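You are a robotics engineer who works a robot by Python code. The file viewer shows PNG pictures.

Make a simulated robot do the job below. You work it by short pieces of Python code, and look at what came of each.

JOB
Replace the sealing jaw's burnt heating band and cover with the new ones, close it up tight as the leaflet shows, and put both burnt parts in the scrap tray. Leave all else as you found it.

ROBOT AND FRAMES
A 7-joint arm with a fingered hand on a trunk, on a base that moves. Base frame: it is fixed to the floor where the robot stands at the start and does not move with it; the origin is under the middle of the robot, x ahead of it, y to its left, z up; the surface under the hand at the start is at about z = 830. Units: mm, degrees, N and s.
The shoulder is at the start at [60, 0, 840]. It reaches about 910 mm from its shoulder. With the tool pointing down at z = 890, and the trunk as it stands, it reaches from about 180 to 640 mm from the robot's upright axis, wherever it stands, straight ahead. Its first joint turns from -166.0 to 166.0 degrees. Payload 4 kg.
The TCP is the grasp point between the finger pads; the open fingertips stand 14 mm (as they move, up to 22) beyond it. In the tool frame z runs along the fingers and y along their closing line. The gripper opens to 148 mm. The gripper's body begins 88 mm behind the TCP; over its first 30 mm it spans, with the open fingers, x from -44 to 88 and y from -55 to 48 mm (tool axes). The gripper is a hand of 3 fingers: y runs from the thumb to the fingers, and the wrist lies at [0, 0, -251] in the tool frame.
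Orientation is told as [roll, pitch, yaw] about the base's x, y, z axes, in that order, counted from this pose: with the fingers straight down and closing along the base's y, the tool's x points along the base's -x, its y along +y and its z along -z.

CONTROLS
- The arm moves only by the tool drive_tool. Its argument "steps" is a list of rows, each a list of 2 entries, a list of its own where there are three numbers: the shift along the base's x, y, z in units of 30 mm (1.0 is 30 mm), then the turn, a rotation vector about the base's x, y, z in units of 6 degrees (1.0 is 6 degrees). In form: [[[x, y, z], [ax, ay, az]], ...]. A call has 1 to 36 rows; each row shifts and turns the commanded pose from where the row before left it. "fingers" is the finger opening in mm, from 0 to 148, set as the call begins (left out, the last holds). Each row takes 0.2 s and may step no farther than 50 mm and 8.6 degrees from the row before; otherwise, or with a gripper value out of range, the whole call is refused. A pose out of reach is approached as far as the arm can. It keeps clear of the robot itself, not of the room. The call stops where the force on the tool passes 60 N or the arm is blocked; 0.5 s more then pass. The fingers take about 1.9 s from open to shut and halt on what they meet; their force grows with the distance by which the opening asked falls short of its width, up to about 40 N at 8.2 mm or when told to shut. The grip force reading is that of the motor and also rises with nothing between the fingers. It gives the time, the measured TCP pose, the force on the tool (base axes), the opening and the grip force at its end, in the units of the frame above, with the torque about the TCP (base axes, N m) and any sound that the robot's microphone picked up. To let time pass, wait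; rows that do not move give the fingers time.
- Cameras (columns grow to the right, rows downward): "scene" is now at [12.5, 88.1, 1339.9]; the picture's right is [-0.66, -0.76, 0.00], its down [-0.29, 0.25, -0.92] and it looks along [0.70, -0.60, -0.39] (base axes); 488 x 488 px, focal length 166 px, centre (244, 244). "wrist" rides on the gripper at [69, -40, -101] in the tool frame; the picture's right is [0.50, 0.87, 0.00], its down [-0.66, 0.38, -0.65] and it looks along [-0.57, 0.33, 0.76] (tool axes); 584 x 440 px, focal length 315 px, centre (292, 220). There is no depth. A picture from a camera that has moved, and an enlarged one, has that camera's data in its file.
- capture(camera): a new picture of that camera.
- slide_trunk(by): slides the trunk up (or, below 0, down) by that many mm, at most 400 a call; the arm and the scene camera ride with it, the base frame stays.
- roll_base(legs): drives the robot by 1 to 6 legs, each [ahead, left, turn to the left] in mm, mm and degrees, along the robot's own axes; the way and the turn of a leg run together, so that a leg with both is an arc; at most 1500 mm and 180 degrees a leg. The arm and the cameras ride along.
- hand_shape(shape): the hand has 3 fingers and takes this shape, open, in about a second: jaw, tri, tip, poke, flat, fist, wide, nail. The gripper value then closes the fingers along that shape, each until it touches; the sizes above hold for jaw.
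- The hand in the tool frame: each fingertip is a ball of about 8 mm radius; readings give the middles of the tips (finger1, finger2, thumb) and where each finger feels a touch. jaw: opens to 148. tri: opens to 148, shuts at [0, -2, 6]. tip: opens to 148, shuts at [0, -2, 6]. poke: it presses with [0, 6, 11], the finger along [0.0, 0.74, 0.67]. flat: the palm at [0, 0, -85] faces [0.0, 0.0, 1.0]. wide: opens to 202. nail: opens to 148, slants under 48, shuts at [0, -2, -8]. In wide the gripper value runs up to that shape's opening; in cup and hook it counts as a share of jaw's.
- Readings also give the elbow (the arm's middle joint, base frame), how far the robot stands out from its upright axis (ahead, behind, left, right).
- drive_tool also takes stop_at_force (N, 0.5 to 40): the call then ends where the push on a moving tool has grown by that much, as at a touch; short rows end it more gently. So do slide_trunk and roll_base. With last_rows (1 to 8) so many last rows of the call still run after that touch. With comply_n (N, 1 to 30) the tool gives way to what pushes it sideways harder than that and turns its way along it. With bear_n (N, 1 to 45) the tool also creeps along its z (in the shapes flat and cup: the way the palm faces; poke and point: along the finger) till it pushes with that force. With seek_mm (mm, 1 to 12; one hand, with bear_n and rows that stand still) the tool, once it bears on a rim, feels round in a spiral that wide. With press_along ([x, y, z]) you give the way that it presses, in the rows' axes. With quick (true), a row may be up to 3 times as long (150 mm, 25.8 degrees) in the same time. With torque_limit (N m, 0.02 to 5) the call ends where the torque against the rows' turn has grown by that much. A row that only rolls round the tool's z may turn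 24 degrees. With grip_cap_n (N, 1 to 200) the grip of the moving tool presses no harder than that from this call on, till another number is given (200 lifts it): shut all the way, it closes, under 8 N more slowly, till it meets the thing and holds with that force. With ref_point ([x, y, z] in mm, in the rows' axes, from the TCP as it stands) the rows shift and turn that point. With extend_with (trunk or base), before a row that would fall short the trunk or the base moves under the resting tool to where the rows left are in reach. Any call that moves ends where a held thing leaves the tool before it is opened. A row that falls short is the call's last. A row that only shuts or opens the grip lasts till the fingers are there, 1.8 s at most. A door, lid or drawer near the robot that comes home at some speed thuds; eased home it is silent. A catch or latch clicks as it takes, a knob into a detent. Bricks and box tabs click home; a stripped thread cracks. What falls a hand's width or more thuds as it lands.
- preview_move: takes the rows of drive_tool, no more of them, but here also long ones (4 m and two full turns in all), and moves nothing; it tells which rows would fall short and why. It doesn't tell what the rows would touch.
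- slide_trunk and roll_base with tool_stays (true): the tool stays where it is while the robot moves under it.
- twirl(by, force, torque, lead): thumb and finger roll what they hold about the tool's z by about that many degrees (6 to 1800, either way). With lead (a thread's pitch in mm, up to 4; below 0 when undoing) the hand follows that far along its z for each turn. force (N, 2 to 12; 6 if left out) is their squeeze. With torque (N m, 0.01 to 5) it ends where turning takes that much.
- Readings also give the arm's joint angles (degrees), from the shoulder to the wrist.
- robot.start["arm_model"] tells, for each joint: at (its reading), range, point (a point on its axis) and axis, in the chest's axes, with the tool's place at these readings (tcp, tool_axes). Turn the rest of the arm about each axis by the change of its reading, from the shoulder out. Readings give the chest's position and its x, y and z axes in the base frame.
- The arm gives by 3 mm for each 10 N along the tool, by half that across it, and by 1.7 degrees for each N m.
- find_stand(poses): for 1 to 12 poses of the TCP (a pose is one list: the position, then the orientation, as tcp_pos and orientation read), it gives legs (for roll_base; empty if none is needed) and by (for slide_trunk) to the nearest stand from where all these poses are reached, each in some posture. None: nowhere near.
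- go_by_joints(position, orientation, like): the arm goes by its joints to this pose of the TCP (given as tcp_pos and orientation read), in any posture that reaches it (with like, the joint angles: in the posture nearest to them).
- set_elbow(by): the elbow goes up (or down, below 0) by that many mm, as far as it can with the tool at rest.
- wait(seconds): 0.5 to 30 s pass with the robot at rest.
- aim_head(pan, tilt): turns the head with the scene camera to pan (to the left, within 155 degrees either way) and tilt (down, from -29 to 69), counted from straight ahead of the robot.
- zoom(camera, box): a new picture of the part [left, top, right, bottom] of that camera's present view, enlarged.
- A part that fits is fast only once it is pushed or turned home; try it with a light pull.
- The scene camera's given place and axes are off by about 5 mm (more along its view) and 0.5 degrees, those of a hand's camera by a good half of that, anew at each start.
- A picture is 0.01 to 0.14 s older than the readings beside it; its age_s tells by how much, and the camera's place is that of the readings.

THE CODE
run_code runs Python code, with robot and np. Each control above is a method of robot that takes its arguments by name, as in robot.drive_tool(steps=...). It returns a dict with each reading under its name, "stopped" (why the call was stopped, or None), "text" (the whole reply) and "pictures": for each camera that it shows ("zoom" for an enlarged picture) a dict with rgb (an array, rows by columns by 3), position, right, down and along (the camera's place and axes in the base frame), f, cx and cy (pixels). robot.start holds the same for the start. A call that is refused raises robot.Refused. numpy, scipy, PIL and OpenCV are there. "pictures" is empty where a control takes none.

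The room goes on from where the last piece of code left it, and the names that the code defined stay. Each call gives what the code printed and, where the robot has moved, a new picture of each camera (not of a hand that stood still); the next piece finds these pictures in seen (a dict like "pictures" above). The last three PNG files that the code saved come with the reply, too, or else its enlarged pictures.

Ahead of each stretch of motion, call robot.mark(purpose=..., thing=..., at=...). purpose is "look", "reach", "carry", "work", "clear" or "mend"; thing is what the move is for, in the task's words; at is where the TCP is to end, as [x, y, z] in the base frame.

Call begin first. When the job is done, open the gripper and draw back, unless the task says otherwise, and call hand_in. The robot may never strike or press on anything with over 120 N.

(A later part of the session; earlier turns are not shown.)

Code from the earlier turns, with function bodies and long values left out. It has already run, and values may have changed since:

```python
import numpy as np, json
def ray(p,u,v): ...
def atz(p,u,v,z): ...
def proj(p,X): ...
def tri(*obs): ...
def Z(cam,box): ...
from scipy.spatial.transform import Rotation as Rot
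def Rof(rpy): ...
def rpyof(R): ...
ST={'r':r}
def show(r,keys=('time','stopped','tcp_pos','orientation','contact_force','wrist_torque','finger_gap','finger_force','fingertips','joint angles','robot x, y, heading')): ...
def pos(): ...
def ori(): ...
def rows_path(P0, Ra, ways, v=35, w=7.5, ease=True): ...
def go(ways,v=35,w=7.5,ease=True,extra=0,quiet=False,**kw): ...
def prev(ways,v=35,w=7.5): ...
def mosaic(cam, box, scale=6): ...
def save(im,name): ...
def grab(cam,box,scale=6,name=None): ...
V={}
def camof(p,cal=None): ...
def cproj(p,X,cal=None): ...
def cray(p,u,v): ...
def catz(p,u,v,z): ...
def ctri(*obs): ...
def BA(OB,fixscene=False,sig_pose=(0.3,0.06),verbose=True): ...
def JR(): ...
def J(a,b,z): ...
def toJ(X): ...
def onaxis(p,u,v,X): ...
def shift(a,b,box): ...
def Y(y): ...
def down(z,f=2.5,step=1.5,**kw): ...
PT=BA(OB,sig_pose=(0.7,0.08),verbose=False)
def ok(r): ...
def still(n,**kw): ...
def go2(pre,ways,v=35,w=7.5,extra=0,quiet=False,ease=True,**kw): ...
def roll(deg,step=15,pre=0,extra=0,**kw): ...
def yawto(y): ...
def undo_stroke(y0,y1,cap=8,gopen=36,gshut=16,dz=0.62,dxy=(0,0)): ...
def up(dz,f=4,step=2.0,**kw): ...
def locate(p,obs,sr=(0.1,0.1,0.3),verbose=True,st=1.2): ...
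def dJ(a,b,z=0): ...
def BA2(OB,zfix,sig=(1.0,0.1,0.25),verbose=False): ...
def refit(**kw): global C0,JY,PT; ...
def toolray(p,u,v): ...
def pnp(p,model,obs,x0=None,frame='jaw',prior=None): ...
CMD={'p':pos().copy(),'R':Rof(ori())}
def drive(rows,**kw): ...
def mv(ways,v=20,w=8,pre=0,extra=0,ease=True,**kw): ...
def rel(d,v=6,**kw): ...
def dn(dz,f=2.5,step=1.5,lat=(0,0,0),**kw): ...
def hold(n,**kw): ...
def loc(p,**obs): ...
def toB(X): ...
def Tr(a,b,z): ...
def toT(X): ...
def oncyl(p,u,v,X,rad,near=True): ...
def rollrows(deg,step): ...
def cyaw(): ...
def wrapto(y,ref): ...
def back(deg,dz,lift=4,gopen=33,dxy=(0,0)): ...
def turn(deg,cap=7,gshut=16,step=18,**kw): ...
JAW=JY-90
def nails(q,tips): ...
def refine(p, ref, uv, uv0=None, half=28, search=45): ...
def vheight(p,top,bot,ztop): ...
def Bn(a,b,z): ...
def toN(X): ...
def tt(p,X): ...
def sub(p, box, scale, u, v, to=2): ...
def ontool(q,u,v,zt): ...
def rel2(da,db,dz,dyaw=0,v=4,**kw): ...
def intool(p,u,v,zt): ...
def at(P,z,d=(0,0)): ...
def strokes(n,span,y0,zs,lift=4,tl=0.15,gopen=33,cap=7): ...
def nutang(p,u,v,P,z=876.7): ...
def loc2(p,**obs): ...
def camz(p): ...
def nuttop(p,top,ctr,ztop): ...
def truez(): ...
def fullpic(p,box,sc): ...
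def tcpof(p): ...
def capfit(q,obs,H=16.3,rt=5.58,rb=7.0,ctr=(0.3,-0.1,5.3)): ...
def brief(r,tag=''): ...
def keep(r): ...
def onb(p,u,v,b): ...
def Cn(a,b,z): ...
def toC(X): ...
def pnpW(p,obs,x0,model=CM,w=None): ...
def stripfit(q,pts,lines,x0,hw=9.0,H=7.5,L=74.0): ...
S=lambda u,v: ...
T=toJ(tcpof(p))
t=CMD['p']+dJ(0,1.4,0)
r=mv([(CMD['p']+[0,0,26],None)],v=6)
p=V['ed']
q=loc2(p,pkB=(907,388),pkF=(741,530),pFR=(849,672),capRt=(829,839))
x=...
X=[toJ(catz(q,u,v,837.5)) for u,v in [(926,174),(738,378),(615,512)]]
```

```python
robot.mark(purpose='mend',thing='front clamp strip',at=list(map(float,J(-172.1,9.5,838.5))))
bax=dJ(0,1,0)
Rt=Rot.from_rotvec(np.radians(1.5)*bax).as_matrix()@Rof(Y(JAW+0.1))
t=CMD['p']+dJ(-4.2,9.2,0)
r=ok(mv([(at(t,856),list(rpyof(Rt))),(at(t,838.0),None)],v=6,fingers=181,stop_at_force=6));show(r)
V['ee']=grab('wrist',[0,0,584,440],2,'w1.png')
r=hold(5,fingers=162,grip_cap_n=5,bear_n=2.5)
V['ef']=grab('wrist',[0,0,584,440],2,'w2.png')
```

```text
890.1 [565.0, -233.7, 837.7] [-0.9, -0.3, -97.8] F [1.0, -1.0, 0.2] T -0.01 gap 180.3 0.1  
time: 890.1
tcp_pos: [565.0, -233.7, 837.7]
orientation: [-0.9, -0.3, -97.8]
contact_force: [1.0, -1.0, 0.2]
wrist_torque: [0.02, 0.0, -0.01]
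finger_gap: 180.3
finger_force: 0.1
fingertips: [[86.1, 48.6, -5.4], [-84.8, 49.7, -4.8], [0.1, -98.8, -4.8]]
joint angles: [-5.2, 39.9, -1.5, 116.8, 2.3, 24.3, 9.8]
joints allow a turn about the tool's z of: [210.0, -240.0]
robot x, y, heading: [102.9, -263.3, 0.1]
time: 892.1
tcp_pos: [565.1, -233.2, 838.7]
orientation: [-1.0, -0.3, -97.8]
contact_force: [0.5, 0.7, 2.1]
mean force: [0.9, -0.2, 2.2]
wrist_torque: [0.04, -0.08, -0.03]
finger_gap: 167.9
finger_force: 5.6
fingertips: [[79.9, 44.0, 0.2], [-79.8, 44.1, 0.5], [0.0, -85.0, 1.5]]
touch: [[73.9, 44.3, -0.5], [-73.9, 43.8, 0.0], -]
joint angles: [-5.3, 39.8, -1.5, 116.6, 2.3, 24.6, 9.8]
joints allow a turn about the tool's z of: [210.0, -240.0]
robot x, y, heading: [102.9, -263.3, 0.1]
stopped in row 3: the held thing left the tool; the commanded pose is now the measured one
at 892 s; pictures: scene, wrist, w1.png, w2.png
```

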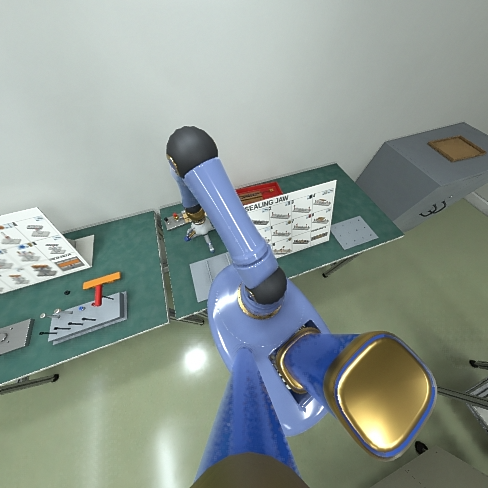

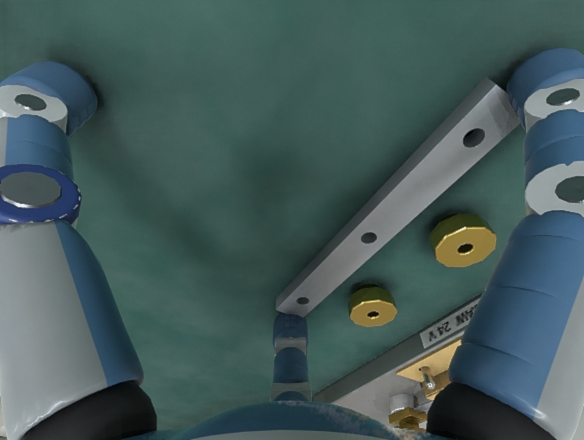

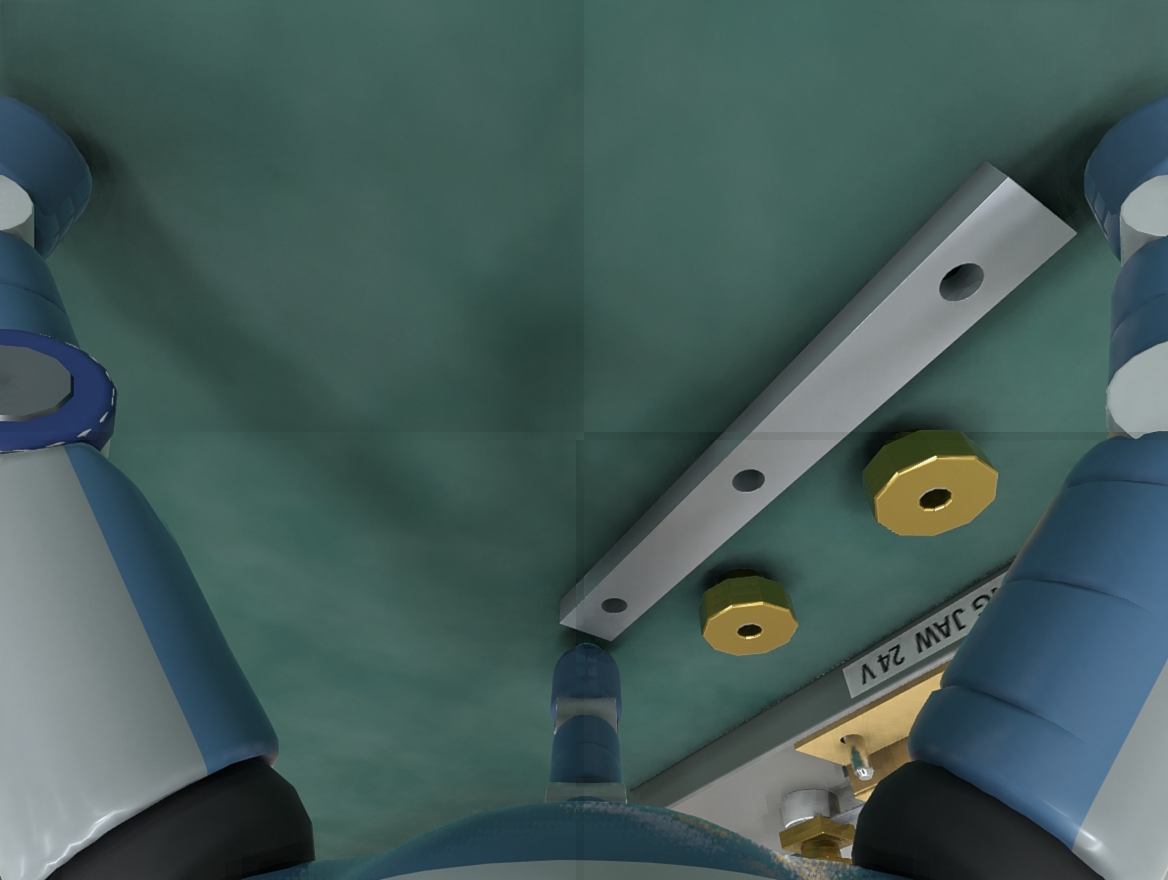

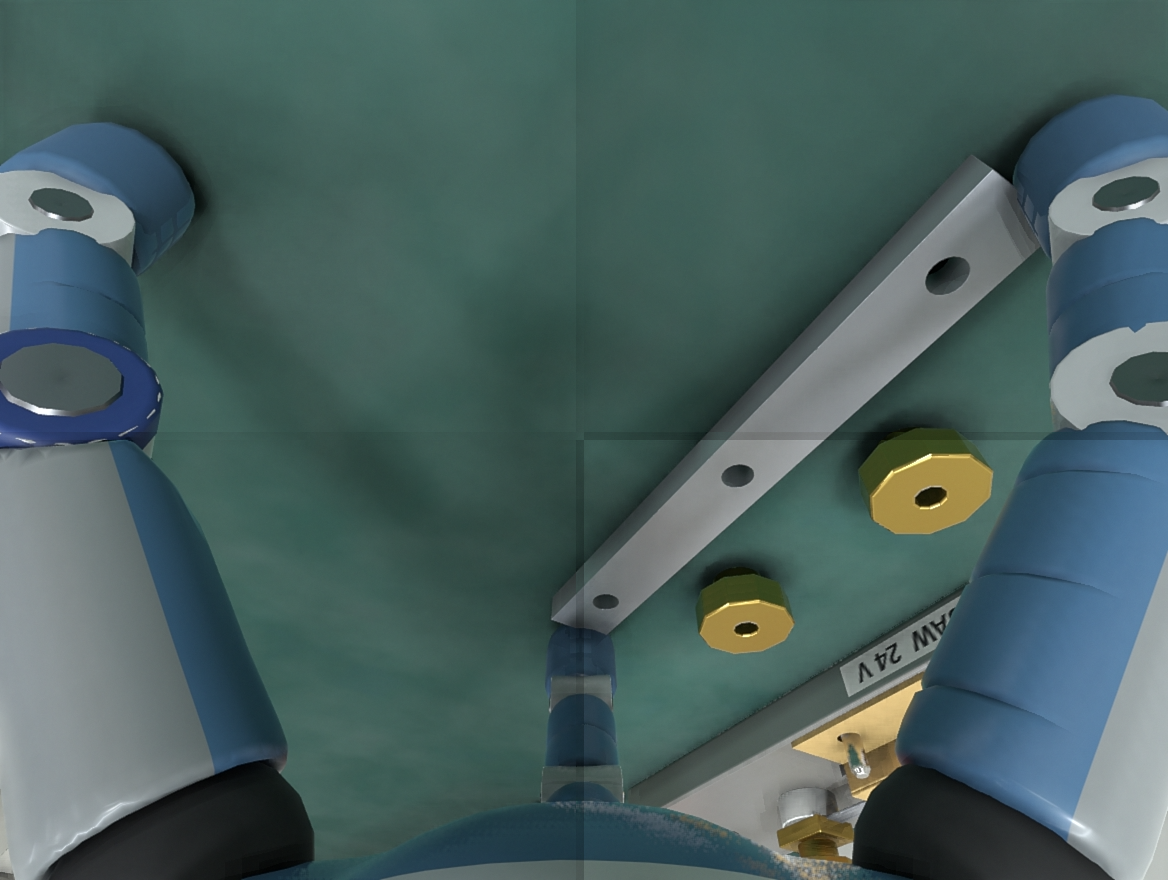

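```python
robot.mark(purpose='carry',thing='front clamp strip',at=list(map(float,J(-28-42,0,856))))
r=mv([(CMD['p']+[0,0,20],None)],v=4);show(r)
V['eg']=grab('wrist',[0,0,584,440],2,'w.png')
```

```text
893.9 [564.5, -234.1, 858.9] [-1.2, -0.4, -97.7] F [0.1, -0.2, 0.0] T 0.01 gap 167.1 4.8  
time: 893.9
tcp_pos: [564.5, -234.1, 858.9]
orientation: [-1.2, -0.4, -97.7]
contact_force: [0.1, -0.2, 0.0]
wrist_torque: [0.0, 0.02, 0.01]
finger_gap: 167.1
finger_force: 4.8
fingertips: [[79.5, 42.7, 1.4], [-79.8, 44.1, 0.5], [0.0, -85.0, 1.5]]
touch: [[73.7, 43.1, 0.5], [-74.2, 44.0, 1.0], -]
joint angles: [-5.4, 37.0, -1.7, 116.8, 2.1, 27.5, 9.9]
joints allow a turn about the tool's z of: [210.0, -240.0]
robot x, y, heading: [102.9, -263.3, 0.1]
at 894 s; pictures: scene, wrist, w.png
```

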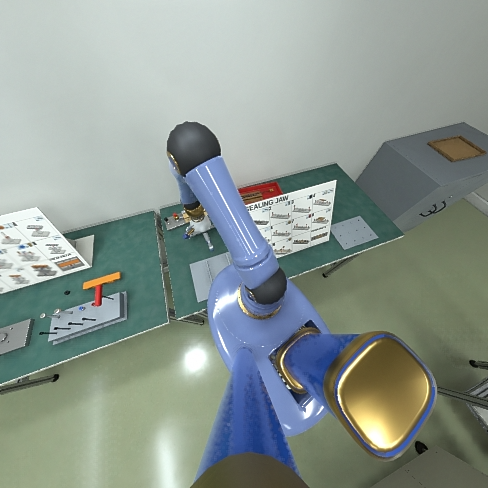

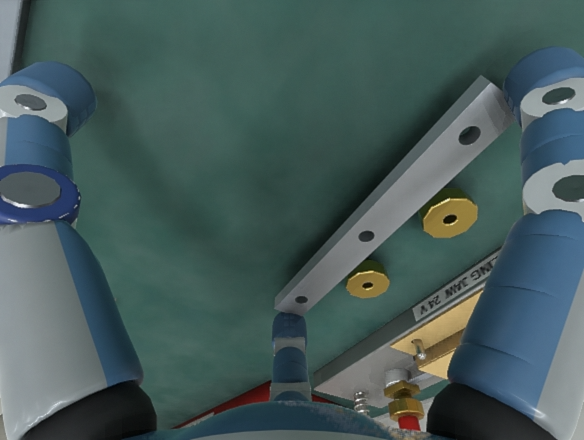

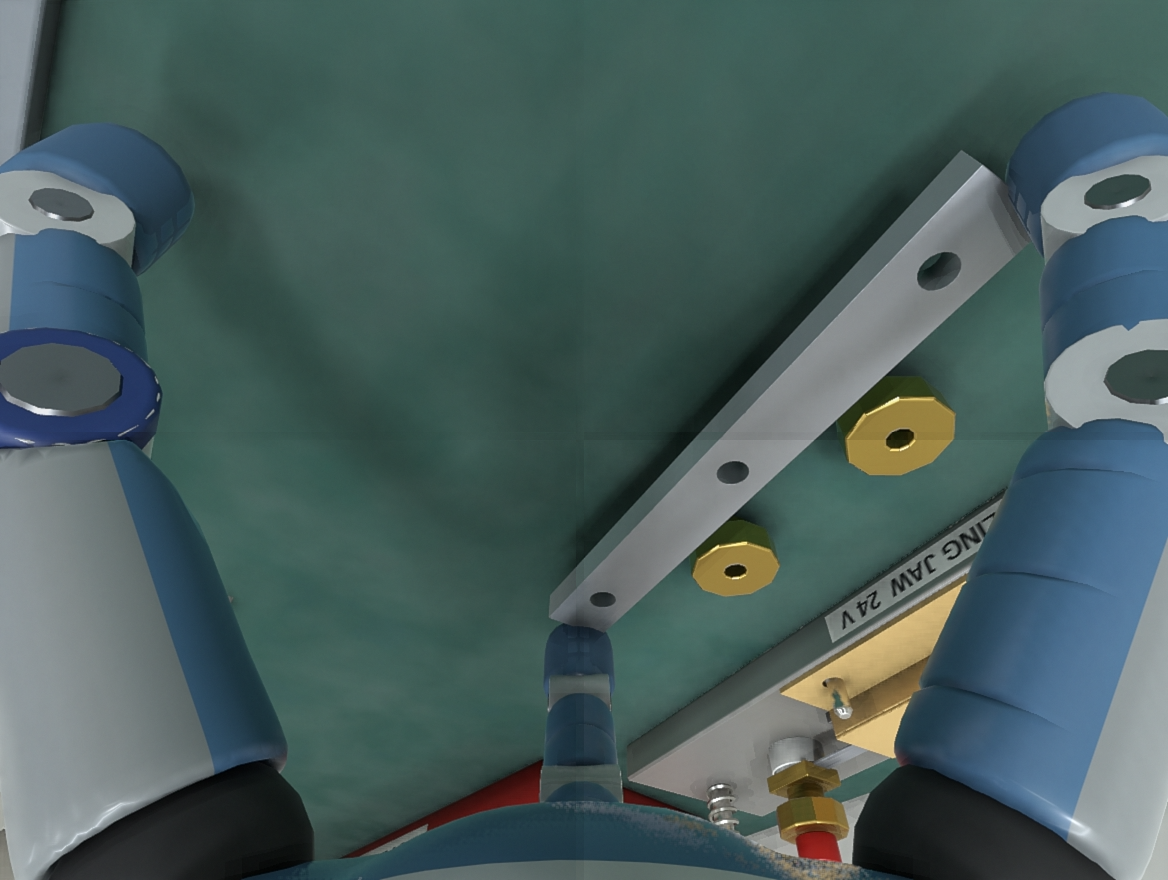

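```python
import inspect
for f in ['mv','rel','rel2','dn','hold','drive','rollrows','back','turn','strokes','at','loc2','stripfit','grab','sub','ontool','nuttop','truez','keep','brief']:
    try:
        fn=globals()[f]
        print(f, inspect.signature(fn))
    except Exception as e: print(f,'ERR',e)
print(CMD)
print(pos(),ori())
print(JAW, J(-69,0,882), toJ(pos()))
p=grab('wrist',[0,0,584,440],2,'w0')
s=grab('scene',[165,190,215,235],22,'s0')
```

```text
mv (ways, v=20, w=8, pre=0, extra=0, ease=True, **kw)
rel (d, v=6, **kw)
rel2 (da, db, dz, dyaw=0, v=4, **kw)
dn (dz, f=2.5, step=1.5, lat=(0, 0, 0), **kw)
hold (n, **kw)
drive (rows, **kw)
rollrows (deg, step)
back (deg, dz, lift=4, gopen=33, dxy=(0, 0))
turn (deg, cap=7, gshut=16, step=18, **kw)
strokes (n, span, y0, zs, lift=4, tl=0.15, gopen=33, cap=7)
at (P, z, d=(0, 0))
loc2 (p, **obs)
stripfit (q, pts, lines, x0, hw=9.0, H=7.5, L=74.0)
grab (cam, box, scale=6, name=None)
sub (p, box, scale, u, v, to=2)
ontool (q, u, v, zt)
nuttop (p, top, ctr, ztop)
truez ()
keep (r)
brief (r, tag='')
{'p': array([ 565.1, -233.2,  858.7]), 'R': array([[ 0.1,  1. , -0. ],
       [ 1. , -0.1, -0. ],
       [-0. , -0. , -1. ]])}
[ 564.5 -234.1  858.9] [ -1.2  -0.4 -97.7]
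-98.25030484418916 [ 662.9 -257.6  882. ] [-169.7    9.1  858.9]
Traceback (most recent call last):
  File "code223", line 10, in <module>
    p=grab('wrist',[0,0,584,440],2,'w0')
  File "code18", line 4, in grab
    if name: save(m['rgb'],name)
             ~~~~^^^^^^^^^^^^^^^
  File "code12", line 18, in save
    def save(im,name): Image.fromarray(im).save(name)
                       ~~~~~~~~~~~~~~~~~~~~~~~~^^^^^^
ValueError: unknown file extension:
at 894 s; pictures: 2435_zoom.png, 2436_zoom.png, 2437_zoom.png
```

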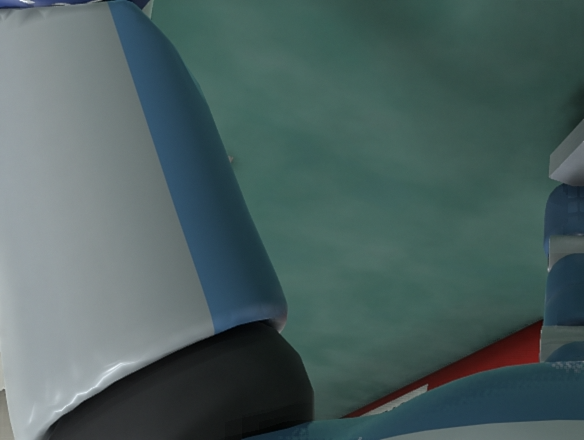

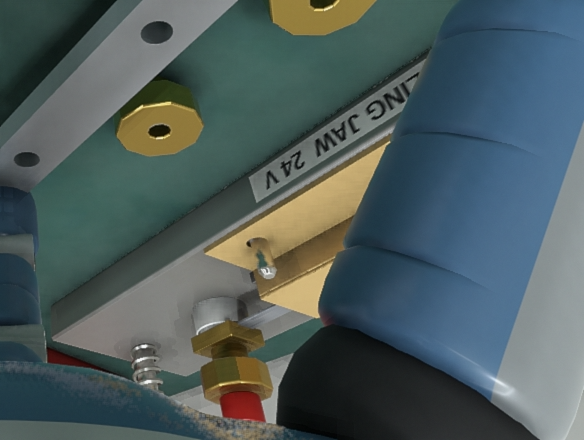

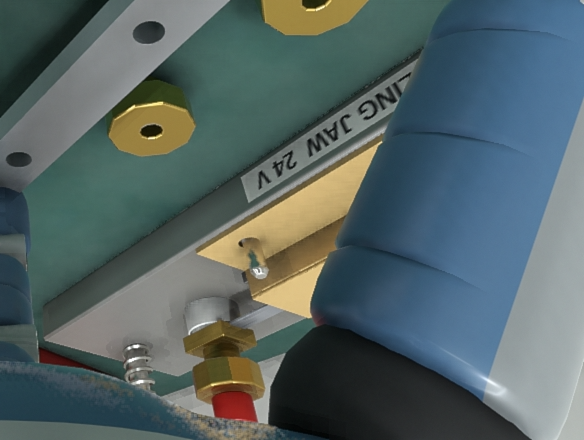

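```python
import dis
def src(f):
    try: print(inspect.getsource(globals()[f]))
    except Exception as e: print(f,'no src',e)
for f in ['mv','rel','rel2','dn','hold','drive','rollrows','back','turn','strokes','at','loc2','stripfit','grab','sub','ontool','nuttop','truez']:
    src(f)
p=grab('wrist',[0,0,584,440],2,'w0.png')
s=grab('scene',[150,175,230,255],12,'s0.png')
print(PT)
```

```text
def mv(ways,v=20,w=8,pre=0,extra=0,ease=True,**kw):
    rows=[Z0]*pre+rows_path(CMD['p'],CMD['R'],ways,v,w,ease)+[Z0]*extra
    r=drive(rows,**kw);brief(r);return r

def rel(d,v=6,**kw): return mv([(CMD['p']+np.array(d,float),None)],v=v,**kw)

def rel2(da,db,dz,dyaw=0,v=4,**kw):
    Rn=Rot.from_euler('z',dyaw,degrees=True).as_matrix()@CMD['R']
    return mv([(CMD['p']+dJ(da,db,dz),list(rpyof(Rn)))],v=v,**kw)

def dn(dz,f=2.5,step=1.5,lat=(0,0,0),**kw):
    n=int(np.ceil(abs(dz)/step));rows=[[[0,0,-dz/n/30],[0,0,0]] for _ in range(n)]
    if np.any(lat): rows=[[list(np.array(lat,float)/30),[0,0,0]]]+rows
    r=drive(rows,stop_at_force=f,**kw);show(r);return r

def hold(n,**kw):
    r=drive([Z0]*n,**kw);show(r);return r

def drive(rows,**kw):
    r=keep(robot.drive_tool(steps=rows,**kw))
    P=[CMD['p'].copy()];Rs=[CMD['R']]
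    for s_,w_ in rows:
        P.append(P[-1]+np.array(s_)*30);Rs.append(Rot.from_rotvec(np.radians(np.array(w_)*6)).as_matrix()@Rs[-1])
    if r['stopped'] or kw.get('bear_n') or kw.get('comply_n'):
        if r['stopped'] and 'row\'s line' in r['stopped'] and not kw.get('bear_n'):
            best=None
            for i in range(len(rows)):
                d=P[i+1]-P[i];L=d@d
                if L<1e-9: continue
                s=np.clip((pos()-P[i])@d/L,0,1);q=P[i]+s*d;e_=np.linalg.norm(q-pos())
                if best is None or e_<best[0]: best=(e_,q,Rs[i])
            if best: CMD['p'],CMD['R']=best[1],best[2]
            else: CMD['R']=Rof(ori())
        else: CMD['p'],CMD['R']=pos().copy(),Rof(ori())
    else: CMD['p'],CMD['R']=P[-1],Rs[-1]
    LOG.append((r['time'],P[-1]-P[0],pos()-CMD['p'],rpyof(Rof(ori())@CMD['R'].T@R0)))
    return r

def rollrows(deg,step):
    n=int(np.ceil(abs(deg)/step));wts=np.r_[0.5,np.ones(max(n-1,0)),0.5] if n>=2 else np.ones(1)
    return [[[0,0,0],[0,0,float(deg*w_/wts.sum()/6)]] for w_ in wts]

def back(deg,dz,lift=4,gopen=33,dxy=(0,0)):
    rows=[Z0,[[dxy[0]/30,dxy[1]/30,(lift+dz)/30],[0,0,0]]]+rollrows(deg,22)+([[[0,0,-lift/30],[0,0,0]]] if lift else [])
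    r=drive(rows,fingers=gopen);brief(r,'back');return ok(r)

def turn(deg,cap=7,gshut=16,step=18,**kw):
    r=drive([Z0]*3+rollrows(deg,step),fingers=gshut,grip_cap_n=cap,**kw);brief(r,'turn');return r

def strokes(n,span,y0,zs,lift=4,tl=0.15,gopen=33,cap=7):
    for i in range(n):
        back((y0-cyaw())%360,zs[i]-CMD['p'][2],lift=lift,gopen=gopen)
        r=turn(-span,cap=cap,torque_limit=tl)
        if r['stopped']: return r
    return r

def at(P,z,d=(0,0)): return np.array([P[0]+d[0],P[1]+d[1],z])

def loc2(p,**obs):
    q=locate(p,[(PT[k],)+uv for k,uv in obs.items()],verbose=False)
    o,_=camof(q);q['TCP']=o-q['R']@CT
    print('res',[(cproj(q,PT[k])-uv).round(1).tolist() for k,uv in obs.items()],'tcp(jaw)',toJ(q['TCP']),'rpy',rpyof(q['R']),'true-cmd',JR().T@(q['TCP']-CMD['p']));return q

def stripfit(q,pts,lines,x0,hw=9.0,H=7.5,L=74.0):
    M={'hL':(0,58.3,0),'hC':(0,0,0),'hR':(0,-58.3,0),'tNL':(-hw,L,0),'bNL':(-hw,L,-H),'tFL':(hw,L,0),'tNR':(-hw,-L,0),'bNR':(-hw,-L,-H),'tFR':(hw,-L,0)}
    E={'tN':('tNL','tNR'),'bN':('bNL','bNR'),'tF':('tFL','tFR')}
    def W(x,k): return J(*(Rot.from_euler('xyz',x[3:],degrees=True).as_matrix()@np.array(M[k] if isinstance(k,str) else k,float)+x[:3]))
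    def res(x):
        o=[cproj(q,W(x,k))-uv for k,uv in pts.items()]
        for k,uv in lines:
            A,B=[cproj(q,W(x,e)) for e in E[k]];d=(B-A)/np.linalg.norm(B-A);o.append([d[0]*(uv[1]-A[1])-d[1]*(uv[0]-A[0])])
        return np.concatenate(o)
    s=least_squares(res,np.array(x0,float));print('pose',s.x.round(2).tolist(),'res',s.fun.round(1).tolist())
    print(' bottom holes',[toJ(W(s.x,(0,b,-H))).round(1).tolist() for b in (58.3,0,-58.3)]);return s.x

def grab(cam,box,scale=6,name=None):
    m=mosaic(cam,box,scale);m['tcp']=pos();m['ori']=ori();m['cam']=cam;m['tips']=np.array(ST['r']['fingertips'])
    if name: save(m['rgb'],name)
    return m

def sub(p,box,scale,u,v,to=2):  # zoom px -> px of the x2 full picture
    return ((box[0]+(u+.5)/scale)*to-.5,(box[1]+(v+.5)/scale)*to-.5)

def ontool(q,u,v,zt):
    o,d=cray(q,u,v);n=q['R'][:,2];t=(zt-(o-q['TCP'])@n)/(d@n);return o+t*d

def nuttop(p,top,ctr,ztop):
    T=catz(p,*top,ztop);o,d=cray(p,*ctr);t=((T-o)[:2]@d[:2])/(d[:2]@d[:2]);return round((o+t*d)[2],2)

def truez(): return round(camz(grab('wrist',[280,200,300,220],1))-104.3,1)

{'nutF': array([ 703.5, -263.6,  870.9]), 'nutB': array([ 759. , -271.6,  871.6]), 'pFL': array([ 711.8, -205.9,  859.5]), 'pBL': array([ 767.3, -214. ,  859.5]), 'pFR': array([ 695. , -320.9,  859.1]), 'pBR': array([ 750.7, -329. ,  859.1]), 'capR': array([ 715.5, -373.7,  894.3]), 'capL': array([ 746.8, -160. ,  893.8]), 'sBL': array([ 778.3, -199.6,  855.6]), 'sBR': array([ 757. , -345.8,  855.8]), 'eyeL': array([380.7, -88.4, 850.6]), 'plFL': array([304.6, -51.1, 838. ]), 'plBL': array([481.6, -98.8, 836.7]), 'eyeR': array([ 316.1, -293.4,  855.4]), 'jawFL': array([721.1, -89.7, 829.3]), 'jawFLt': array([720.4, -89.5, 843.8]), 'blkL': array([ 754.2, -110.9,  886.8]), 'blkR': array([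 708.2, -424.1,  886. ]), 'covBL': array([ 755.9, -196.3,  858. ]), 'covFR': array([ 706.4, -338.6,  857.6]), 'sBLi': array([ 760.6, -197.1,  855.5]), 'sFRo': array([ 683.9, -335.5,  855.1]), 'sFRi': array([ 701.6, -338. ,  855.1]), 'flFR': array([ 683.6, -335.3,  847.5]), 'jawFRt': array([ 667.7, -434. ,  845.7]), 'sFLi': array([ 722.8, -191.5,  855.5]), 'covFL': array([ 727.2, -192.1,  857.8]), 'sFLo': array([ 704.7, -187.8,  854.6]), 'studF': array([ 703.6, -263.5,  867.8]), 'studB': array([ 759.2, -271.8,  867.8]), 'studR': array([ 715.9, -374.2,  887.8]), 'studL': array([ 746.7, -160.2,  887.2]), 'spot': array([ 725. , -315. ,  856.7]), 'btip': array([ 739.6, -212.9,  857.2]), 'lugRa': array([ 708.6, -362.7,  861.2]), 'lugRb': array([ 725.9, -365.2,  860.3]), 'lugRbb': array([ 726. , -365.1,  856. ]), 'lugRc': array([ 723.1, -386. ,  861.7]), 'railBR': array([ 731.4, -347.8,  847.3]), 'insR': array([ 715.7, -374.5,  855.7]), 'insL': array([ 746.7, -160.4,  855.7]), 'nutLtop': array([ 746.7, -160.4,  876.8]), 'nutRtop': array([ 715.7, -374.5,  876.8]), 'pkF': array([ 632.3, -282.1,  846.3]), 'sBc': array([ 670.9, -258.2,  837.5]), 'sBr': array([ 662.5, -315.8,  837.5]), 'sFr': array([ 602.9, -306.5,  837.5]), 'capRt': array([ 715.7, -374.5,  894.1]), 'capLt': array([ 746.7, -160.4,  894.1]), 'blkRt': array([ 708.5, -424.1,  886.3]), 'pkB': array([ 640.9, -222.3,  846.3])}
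at 894 s; pictures: w0.png, s0.png
```

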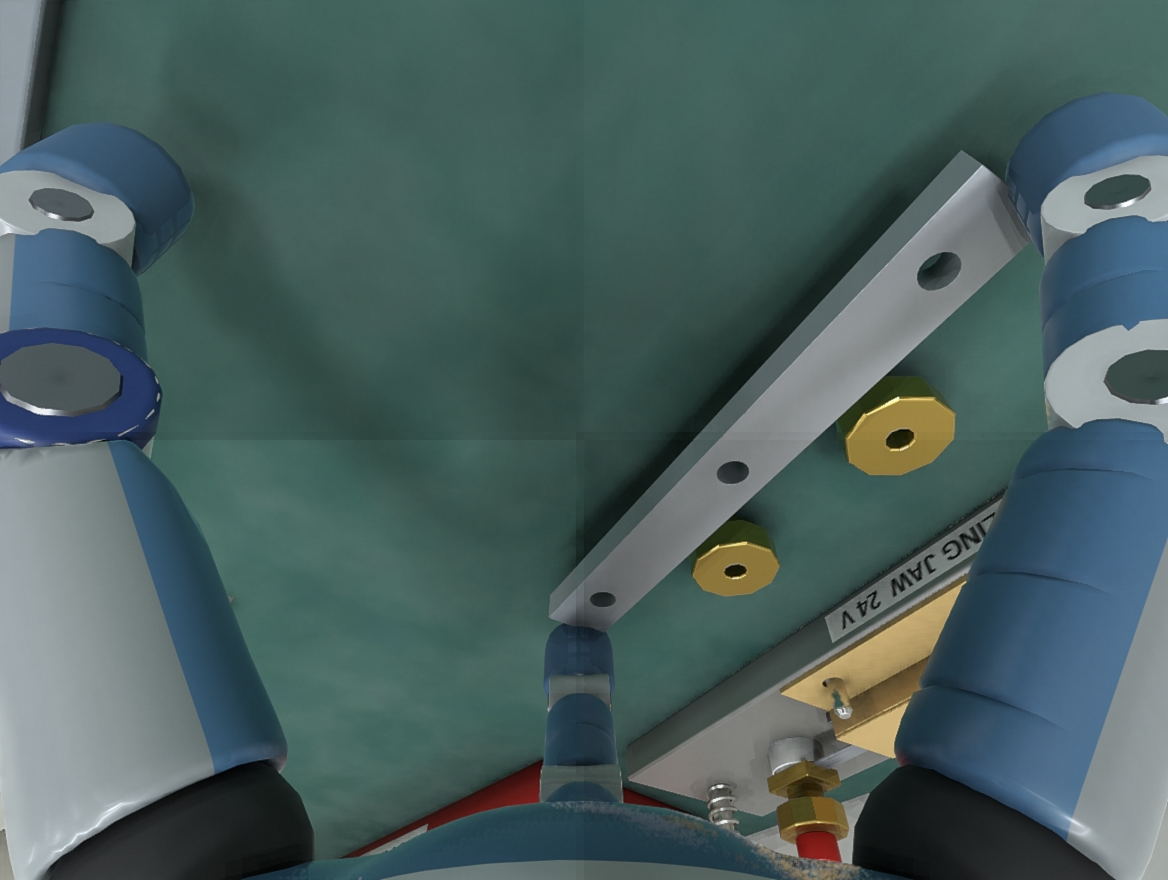

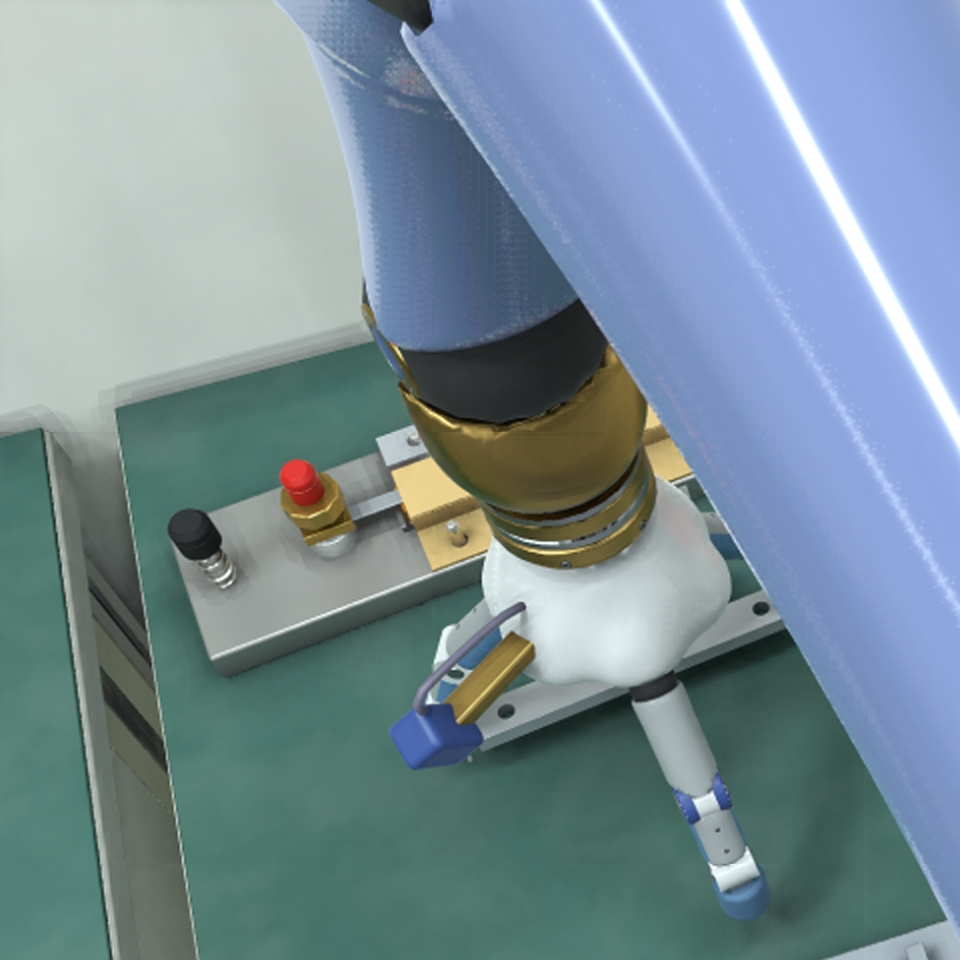

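```python
r=ST['r']
print({k:r[k] for k in r if k not in ('pictures','text')})
T=(np.array(r['fingertips'])-pos())@Rof(ori())
print(T)
print([toJ(t) for t in np.array(r['fingertips'])])
q=loc2(p,pkF=(735,571),pkB=(900,438),pFR=(845,712))
```

```text
{'stopped': None, 'time': 893.9, 'tcp_pos': [564.5, -234.1, 858.9], 'orientation': [-1.2, -0.4, -97.7], 'contact_force': [0.1, -0.2, 0.0], 'wrist_torque': [0.0, 0.02, 0.01], 'finger_gap': 167.1, 'finger_force': 4.8, 'shape': 'wide', 'fingertips': [[79.5, 42.7, 1.4], [-79.8, 44.1, 0.5], [0.0, -85.0, 1.5]], 'touch': [[73.7, 43.1, 0.5], [-74.2, 44.0, 1.0], None], 'joint angles': [-5.4, 37.0, -1.7, 116.8, 2.1, 27.5, 9.9], 'elbow': [398.0, -240.9, 1382.4], "joints allow a turn about the tool's z of": [210.0, -240.0], 'trunk travel left (down, up)': [-572.0, 18.0], 'robot x, y, heading': [102.9, -263.3, 0.1], 'stands out': [527.0, 349.0, 323.0, 321.0], 'chest position': [102.8, -260.7, 1136.4], 'chest axes': [[1.0, 0.0001, -0.0002], [-0.0001, 1.0, 0.0], [0.0002, 0.0, 1.0]], 'head pan, tilt': [-35.0, 61.9]}
[[ 215.3 -499.7  866.7]
 [ 195.4 -657.7  871. ]
 [  78.1 -561.3  868.8]]
[array([-689.4,  213.4,    1.4]), array([-847.3,  192. ,    0.5]), array([-749.8,   75.7,    1.5])]
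res [[1.9, -0.3], [-0.9, -0.6], [-1.0, 1.3]] tcp(jaw) [-169.     8.4  858.3] rpy [ -1.2  -0.4 -97.8] true-cmd [ 0.3 -1.6 -0.4]
at 894 s; pictures: none, as the robot has not moved
```

```python
def toolray(u,v):
    o,d=cray(q,u,v);return (o-q['TCP'])@q['R'], d@q['R']
e=np.array([79.5,42.7,0]);e/=np.linalg.norm(e);n=np.array([e[1],-e[0],0])
for nm,(u,v) in {'ax1':(1117,190),'ax2':(1150,378),'tipin':(1008,175),'tiplow':(1110,95),'ax2in':(1045,390),'ax1in':(1042,215)}.items():
    o,d=toolray(u,v)
    for off in (0,8,10):
        t=(off-o@n)/(d@n);P=o+t*d;print(nm,off,'r %.1f z %.1f'%(P@e,P[2]))
e=np.array([0,-1,0.]);n=np.array([1.,0,0])
for nm,(u,v) in {'t ax1':(62,204),'t ax2':(58,377),'tipin':(193,210),'tiplow':(100,124)}.items():
    o,d=toolray(u,v)
    for off in (0,8,10):
        t=(off-o@n)/(d@n);P=o+t*d;print(nm,off,'r %.1f z %.1f'%(P@e,P[2]))
```

```text
ax1 0 r 91.9 z -10.2
ax1 8 r 86.3 z -21.1
ax1 10 r 84.9 z -23.8
ax2 0 r 75.6 z -45.5
ax2 8 r 71.9 z -52.3
ax2 10 r 71.0 z -54.0
tipin 0 r 85.2 z 7.1
tipin 8 r 80.4 z -5.8
tipin 10 r 79.2 z -9.1
tiplow 0 r 105.0 z 15.4
tiplow 8 r 97.9 z 1.5
tiplow 10 r 96.1 z -2.0
ax2in 0 r 66.8 z -41.5
ax2in 8 r 64.1 z -48.8
ax2in 10 r 63.5 z -50.6
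ax1in 0 r 83.1 z -7.8
ax1in 8 r 78.5 z -19.0
ax1in 10 r 77.4 z -21.8
t ax1 0 r 91.8 z -8.5
t ax1 8 r 86.0 z -19.3
t ax1 10 r 84.5 z -22.0
t ax2 0 r 74.0 z -41.3
t ax2 8 r 70.2 z -48.5
t ax2 10 r 69.2 z -50.2
tipin 0 r 79.3 z 5.5
tipin 8 r 74.9 z -6.9
tipin 10 r 73.8 z -10.0
tiplow 0 r 100.6 z 18.3
tiplow 8 r 93.8 z 4.5
tiplow 10 r 92.1 z 1.0
at 894 s; pictures: none, as the robot has not moved
```

```python
x=stripfit(q,dict(hL=(939,270),hC=(733,472),hR=(602,599),tNL=(983,165),bNL=(962,150)),[],[-128,9,858,0,0,0])
offs=x[:3]-toJ(q['TCP']);print(offs)
tgt=J(-28-offs[0],0-offs[1],880)
Rn=Rot.from_euler('z',-x[5],degrees=True).as_matrix()@CMD['R']
robot.mark(purpose='carry',thing='front clamp strip',at=[float(tgt[0]),float(tgt[1]),857.0])
r=mv([(J(-155,8,876),None),(J(-110,3,884),list(rpyof(Rn))),(tgt,None)],v=14,extra=1)
p=grab('wrist',[0,0,584,440],2,'w0.png')
s=grab('scene',[165,190,215,235],22,'s0.png')
```

```text
pose [-129.37, 8.57, 856.04, -0.23, 2.09, 0.15] res [0.9, -0.1, -0.5, -0.1, 0.1, -0.0, -0.1, 0.1, -0.4, 0.1]
 bottom holes [[-129.8, 66.8, 848.3], [-129.6, 8.5, 848.5], [-129.5, -49.8, 848.8]]
[39.7  0.1 -2.2]
 896.2 [664.7, -258.2, 879.2] [-1.5, -0.2, -97.8] F [0.0, -0.7, 0.1] T 0.0 gap 167.1 5.7
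at 896 s; pictures: scene, wrist, w0.png, s0.png
```

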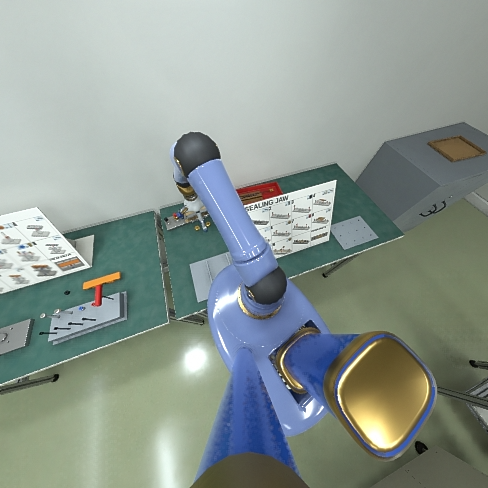

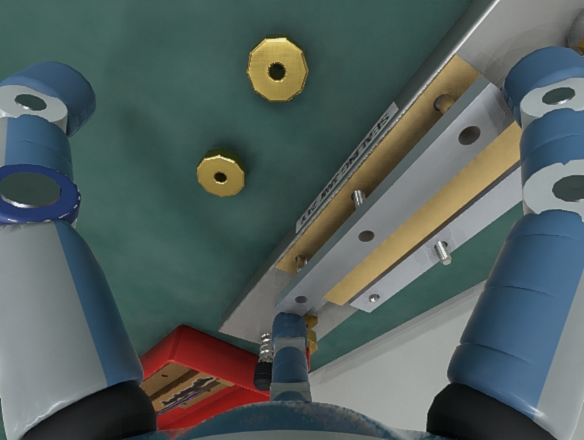

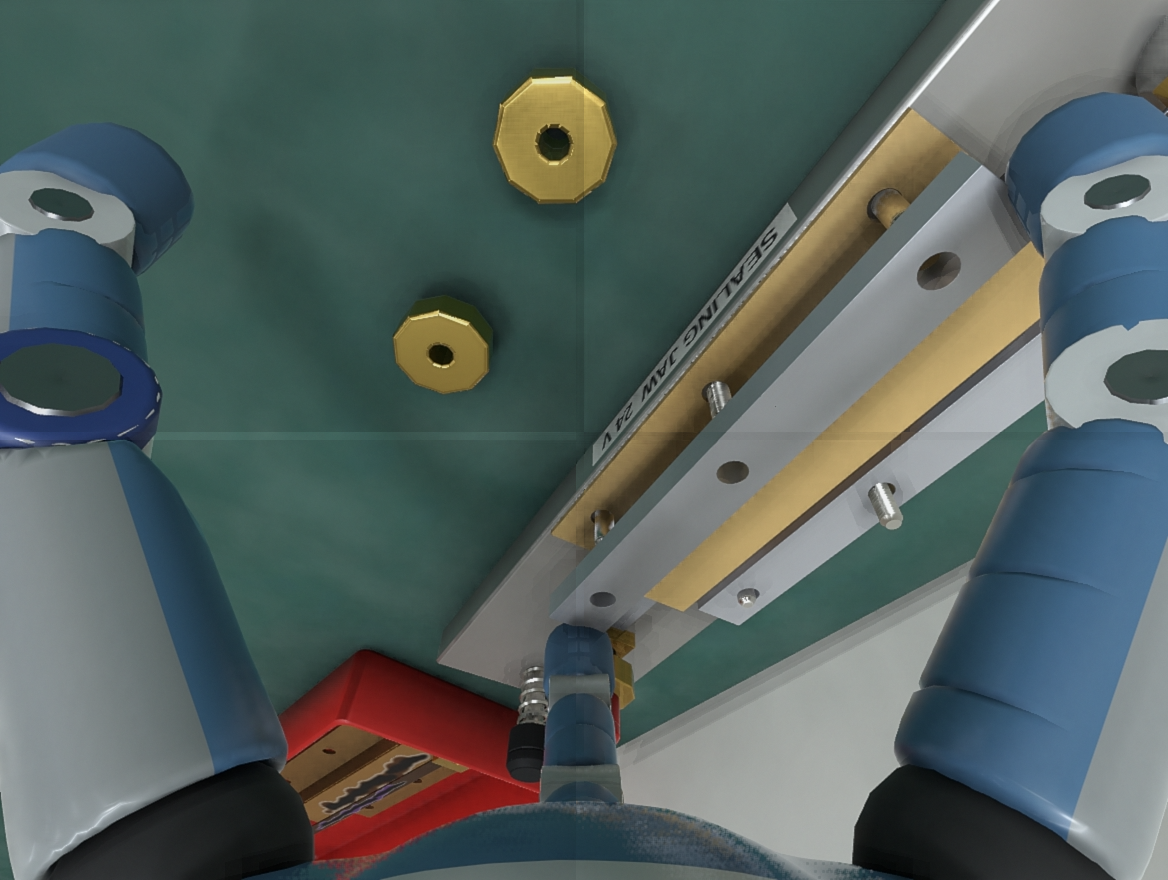

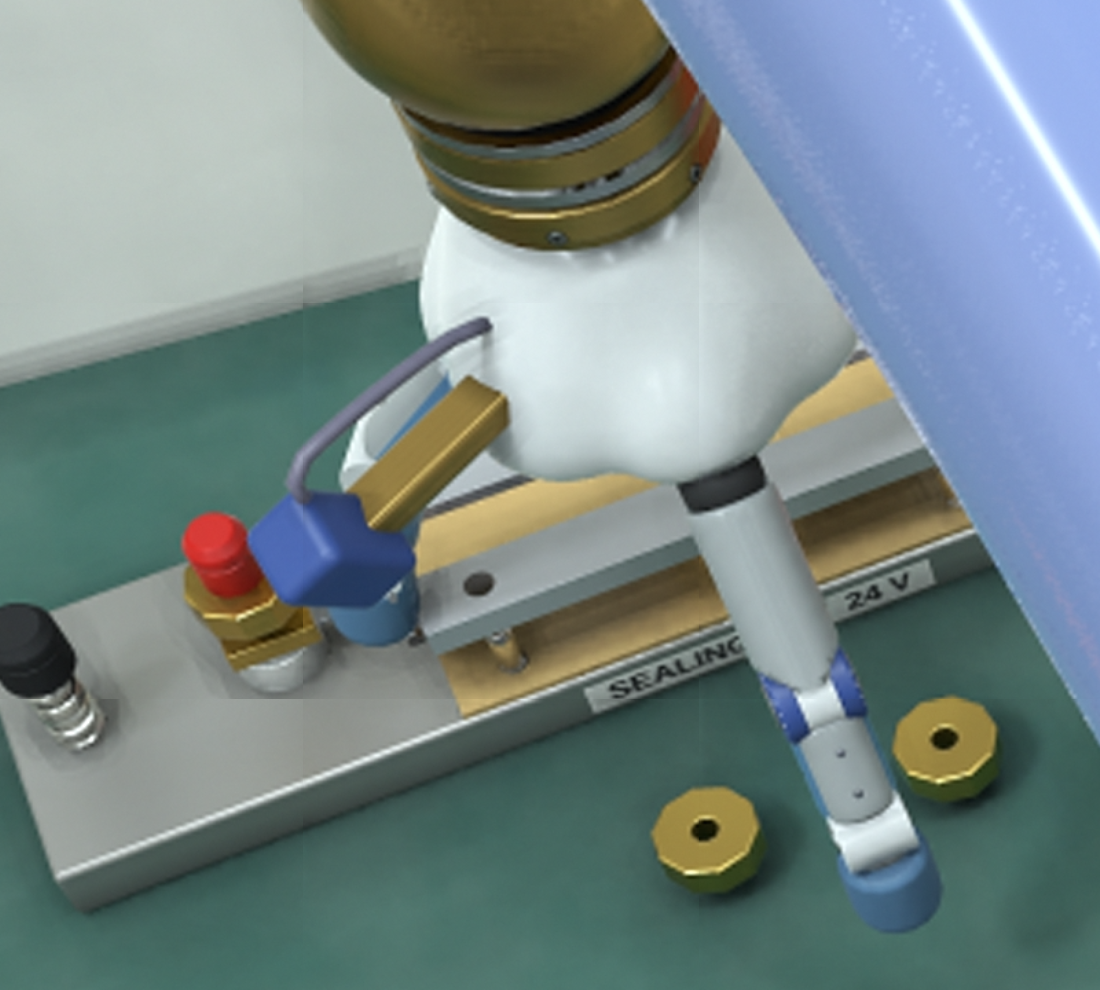

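```python
q=loc2(p,pkF=(441,354),pkB=(554,143),studB=(892,522),pBR=(746,599),flFR=(552,535),blkRt=(526,768))
q=loc2(p,pkF=(441,354),pkB=(554,143),studB=(892,522),pBR=(746,599),flFR=(552,535))
x=stripfit(q,dict(hL=(939,270),hC=(733,472),hR=(602,599),tNL=(983,165),bNL=(962,150)),[],[-28,0,878,0,0,0])
for k,b in (('L',58.1),('C',0),('R',-58.1)): print(k,cproj(q,J(-28,b,847.8)).round(1))
z=grab('wrist',[270,60,500,290],5,'w1.png')
```

```text
res [[1.3, -0.8], [-1.5, -0.6], [-1.4, 0.8], [-0.3, 2.3], [1.8, -2.5], [1.0, 1.7]] tcp(jaw) [-68.4  -0.7 880.3] rpy [ -1.4  -0.2 -97.6] true-cmd [-0.7 -0.6  0.3]
res [[1.2, -0.4], [-1.8, -0.6], [-0.8, 0.9], [0.2, 2.6], [2.0, -2.1]] tcp(jaw) [-68.3  -0.8 880.1] rpy [ -1.4  -0.2 -97.7] true-cmd [-0.7 -0.7  0.1]
pose [-28.06, -0.87, 878.36, -0.21, 2.06, 0.32] res [0.9, -0.1, -0.5, -0.1, 0.1, -0.0, -0.1, 0.1, -0.4, 0.1]
 bottom holes [[-28.7, 57.4, 870.7], [-28.3, -0.9, 870.9], [-28.0, -59.2, 871.1]]
L [887.  205.1]
C [717.3 391.2]
R [603.5 516.1]
at 896 s; pictures: w1.png
```

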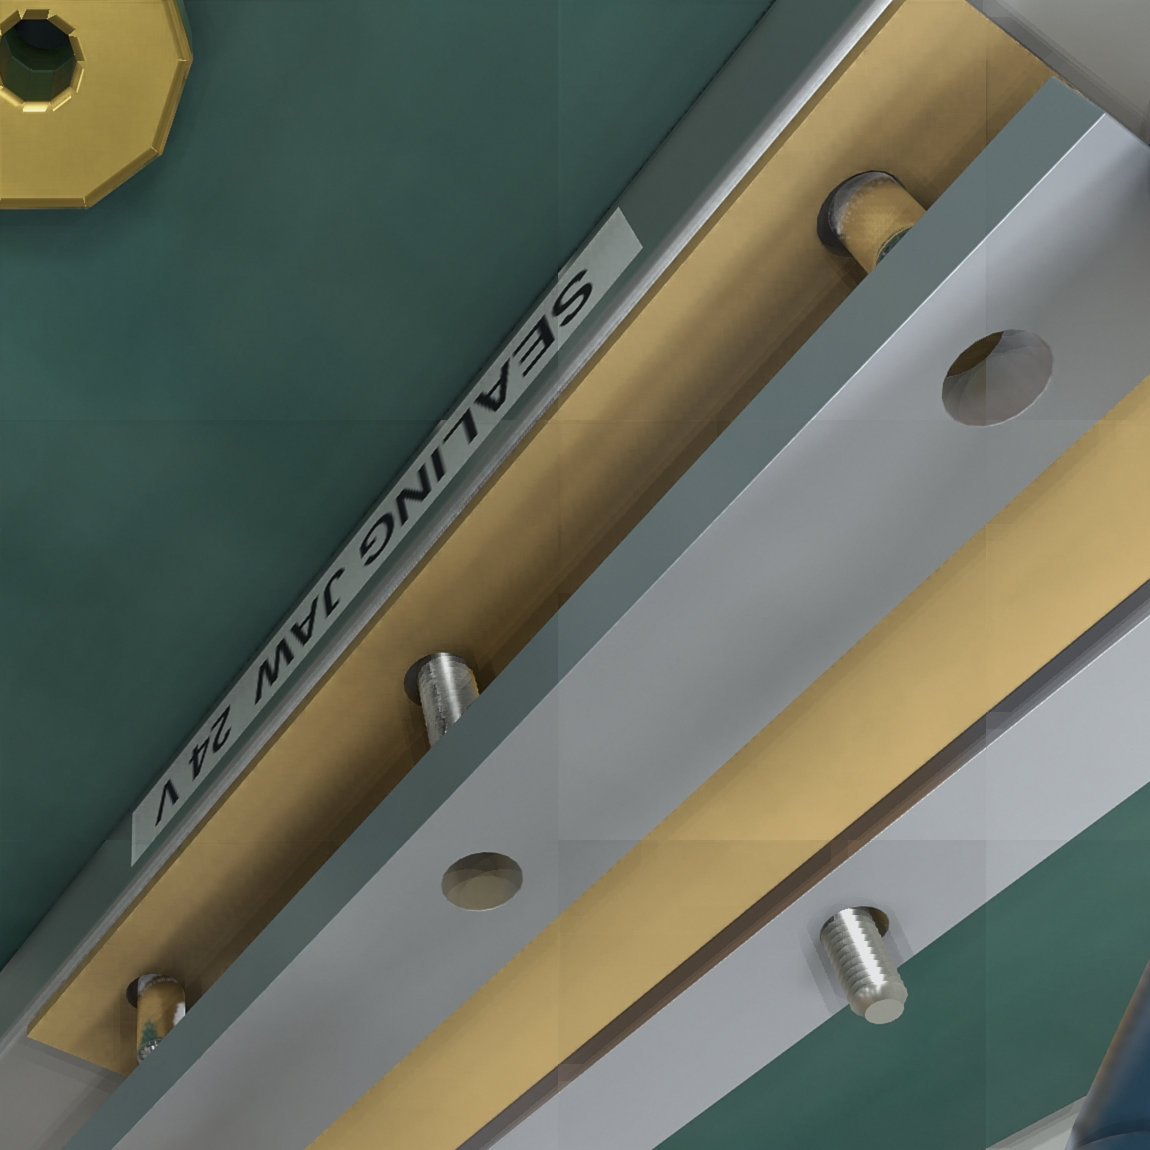

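```python
rows=[[list(dJ(0.4,0.9,-0.5)/30),[0,0,-0.3/6]]]+[[[0,0,-1.6/30],[0,0,0]] for _ in range(15)]
r=drive(rows,stop_at_force=3.5);show(r)
p=grab('wrist',[0,0,584,440],2,'w0.png')
s=grab('scene',[165,190,215,235],22,'s0.png')
```

```text
time: 899.7
tcp_pos: [664.8, -256.6, 856.6]
orientation: [-1.2, -0.2, -98.3]
contact_force: [-0.4, -0.5, 2.4]
wrist_torque: [0.04, -0.13, 0.03]
finger_gap: 167.1
finger_force: 4.6
fingertips: [[79.5, 42.4, 1.3], [-79.8, 44.1, 0.5], [0.0, -85.0, 1.5]]
touch: [[73.4, 41.6, 0.0], [-73.6, 44.3, 1.1], -]
joint angles: [-1.8, 47.7, -1.9, 93.2, 2.1, 40.3, 7.2]
joints allow a turn about the tool's z of: [200.0, -220.0]
robot x, y, heading: [102.9, -263.3, 0.1]
at 900 s; pictures: scene, wrist, w0.png, s0.png
```

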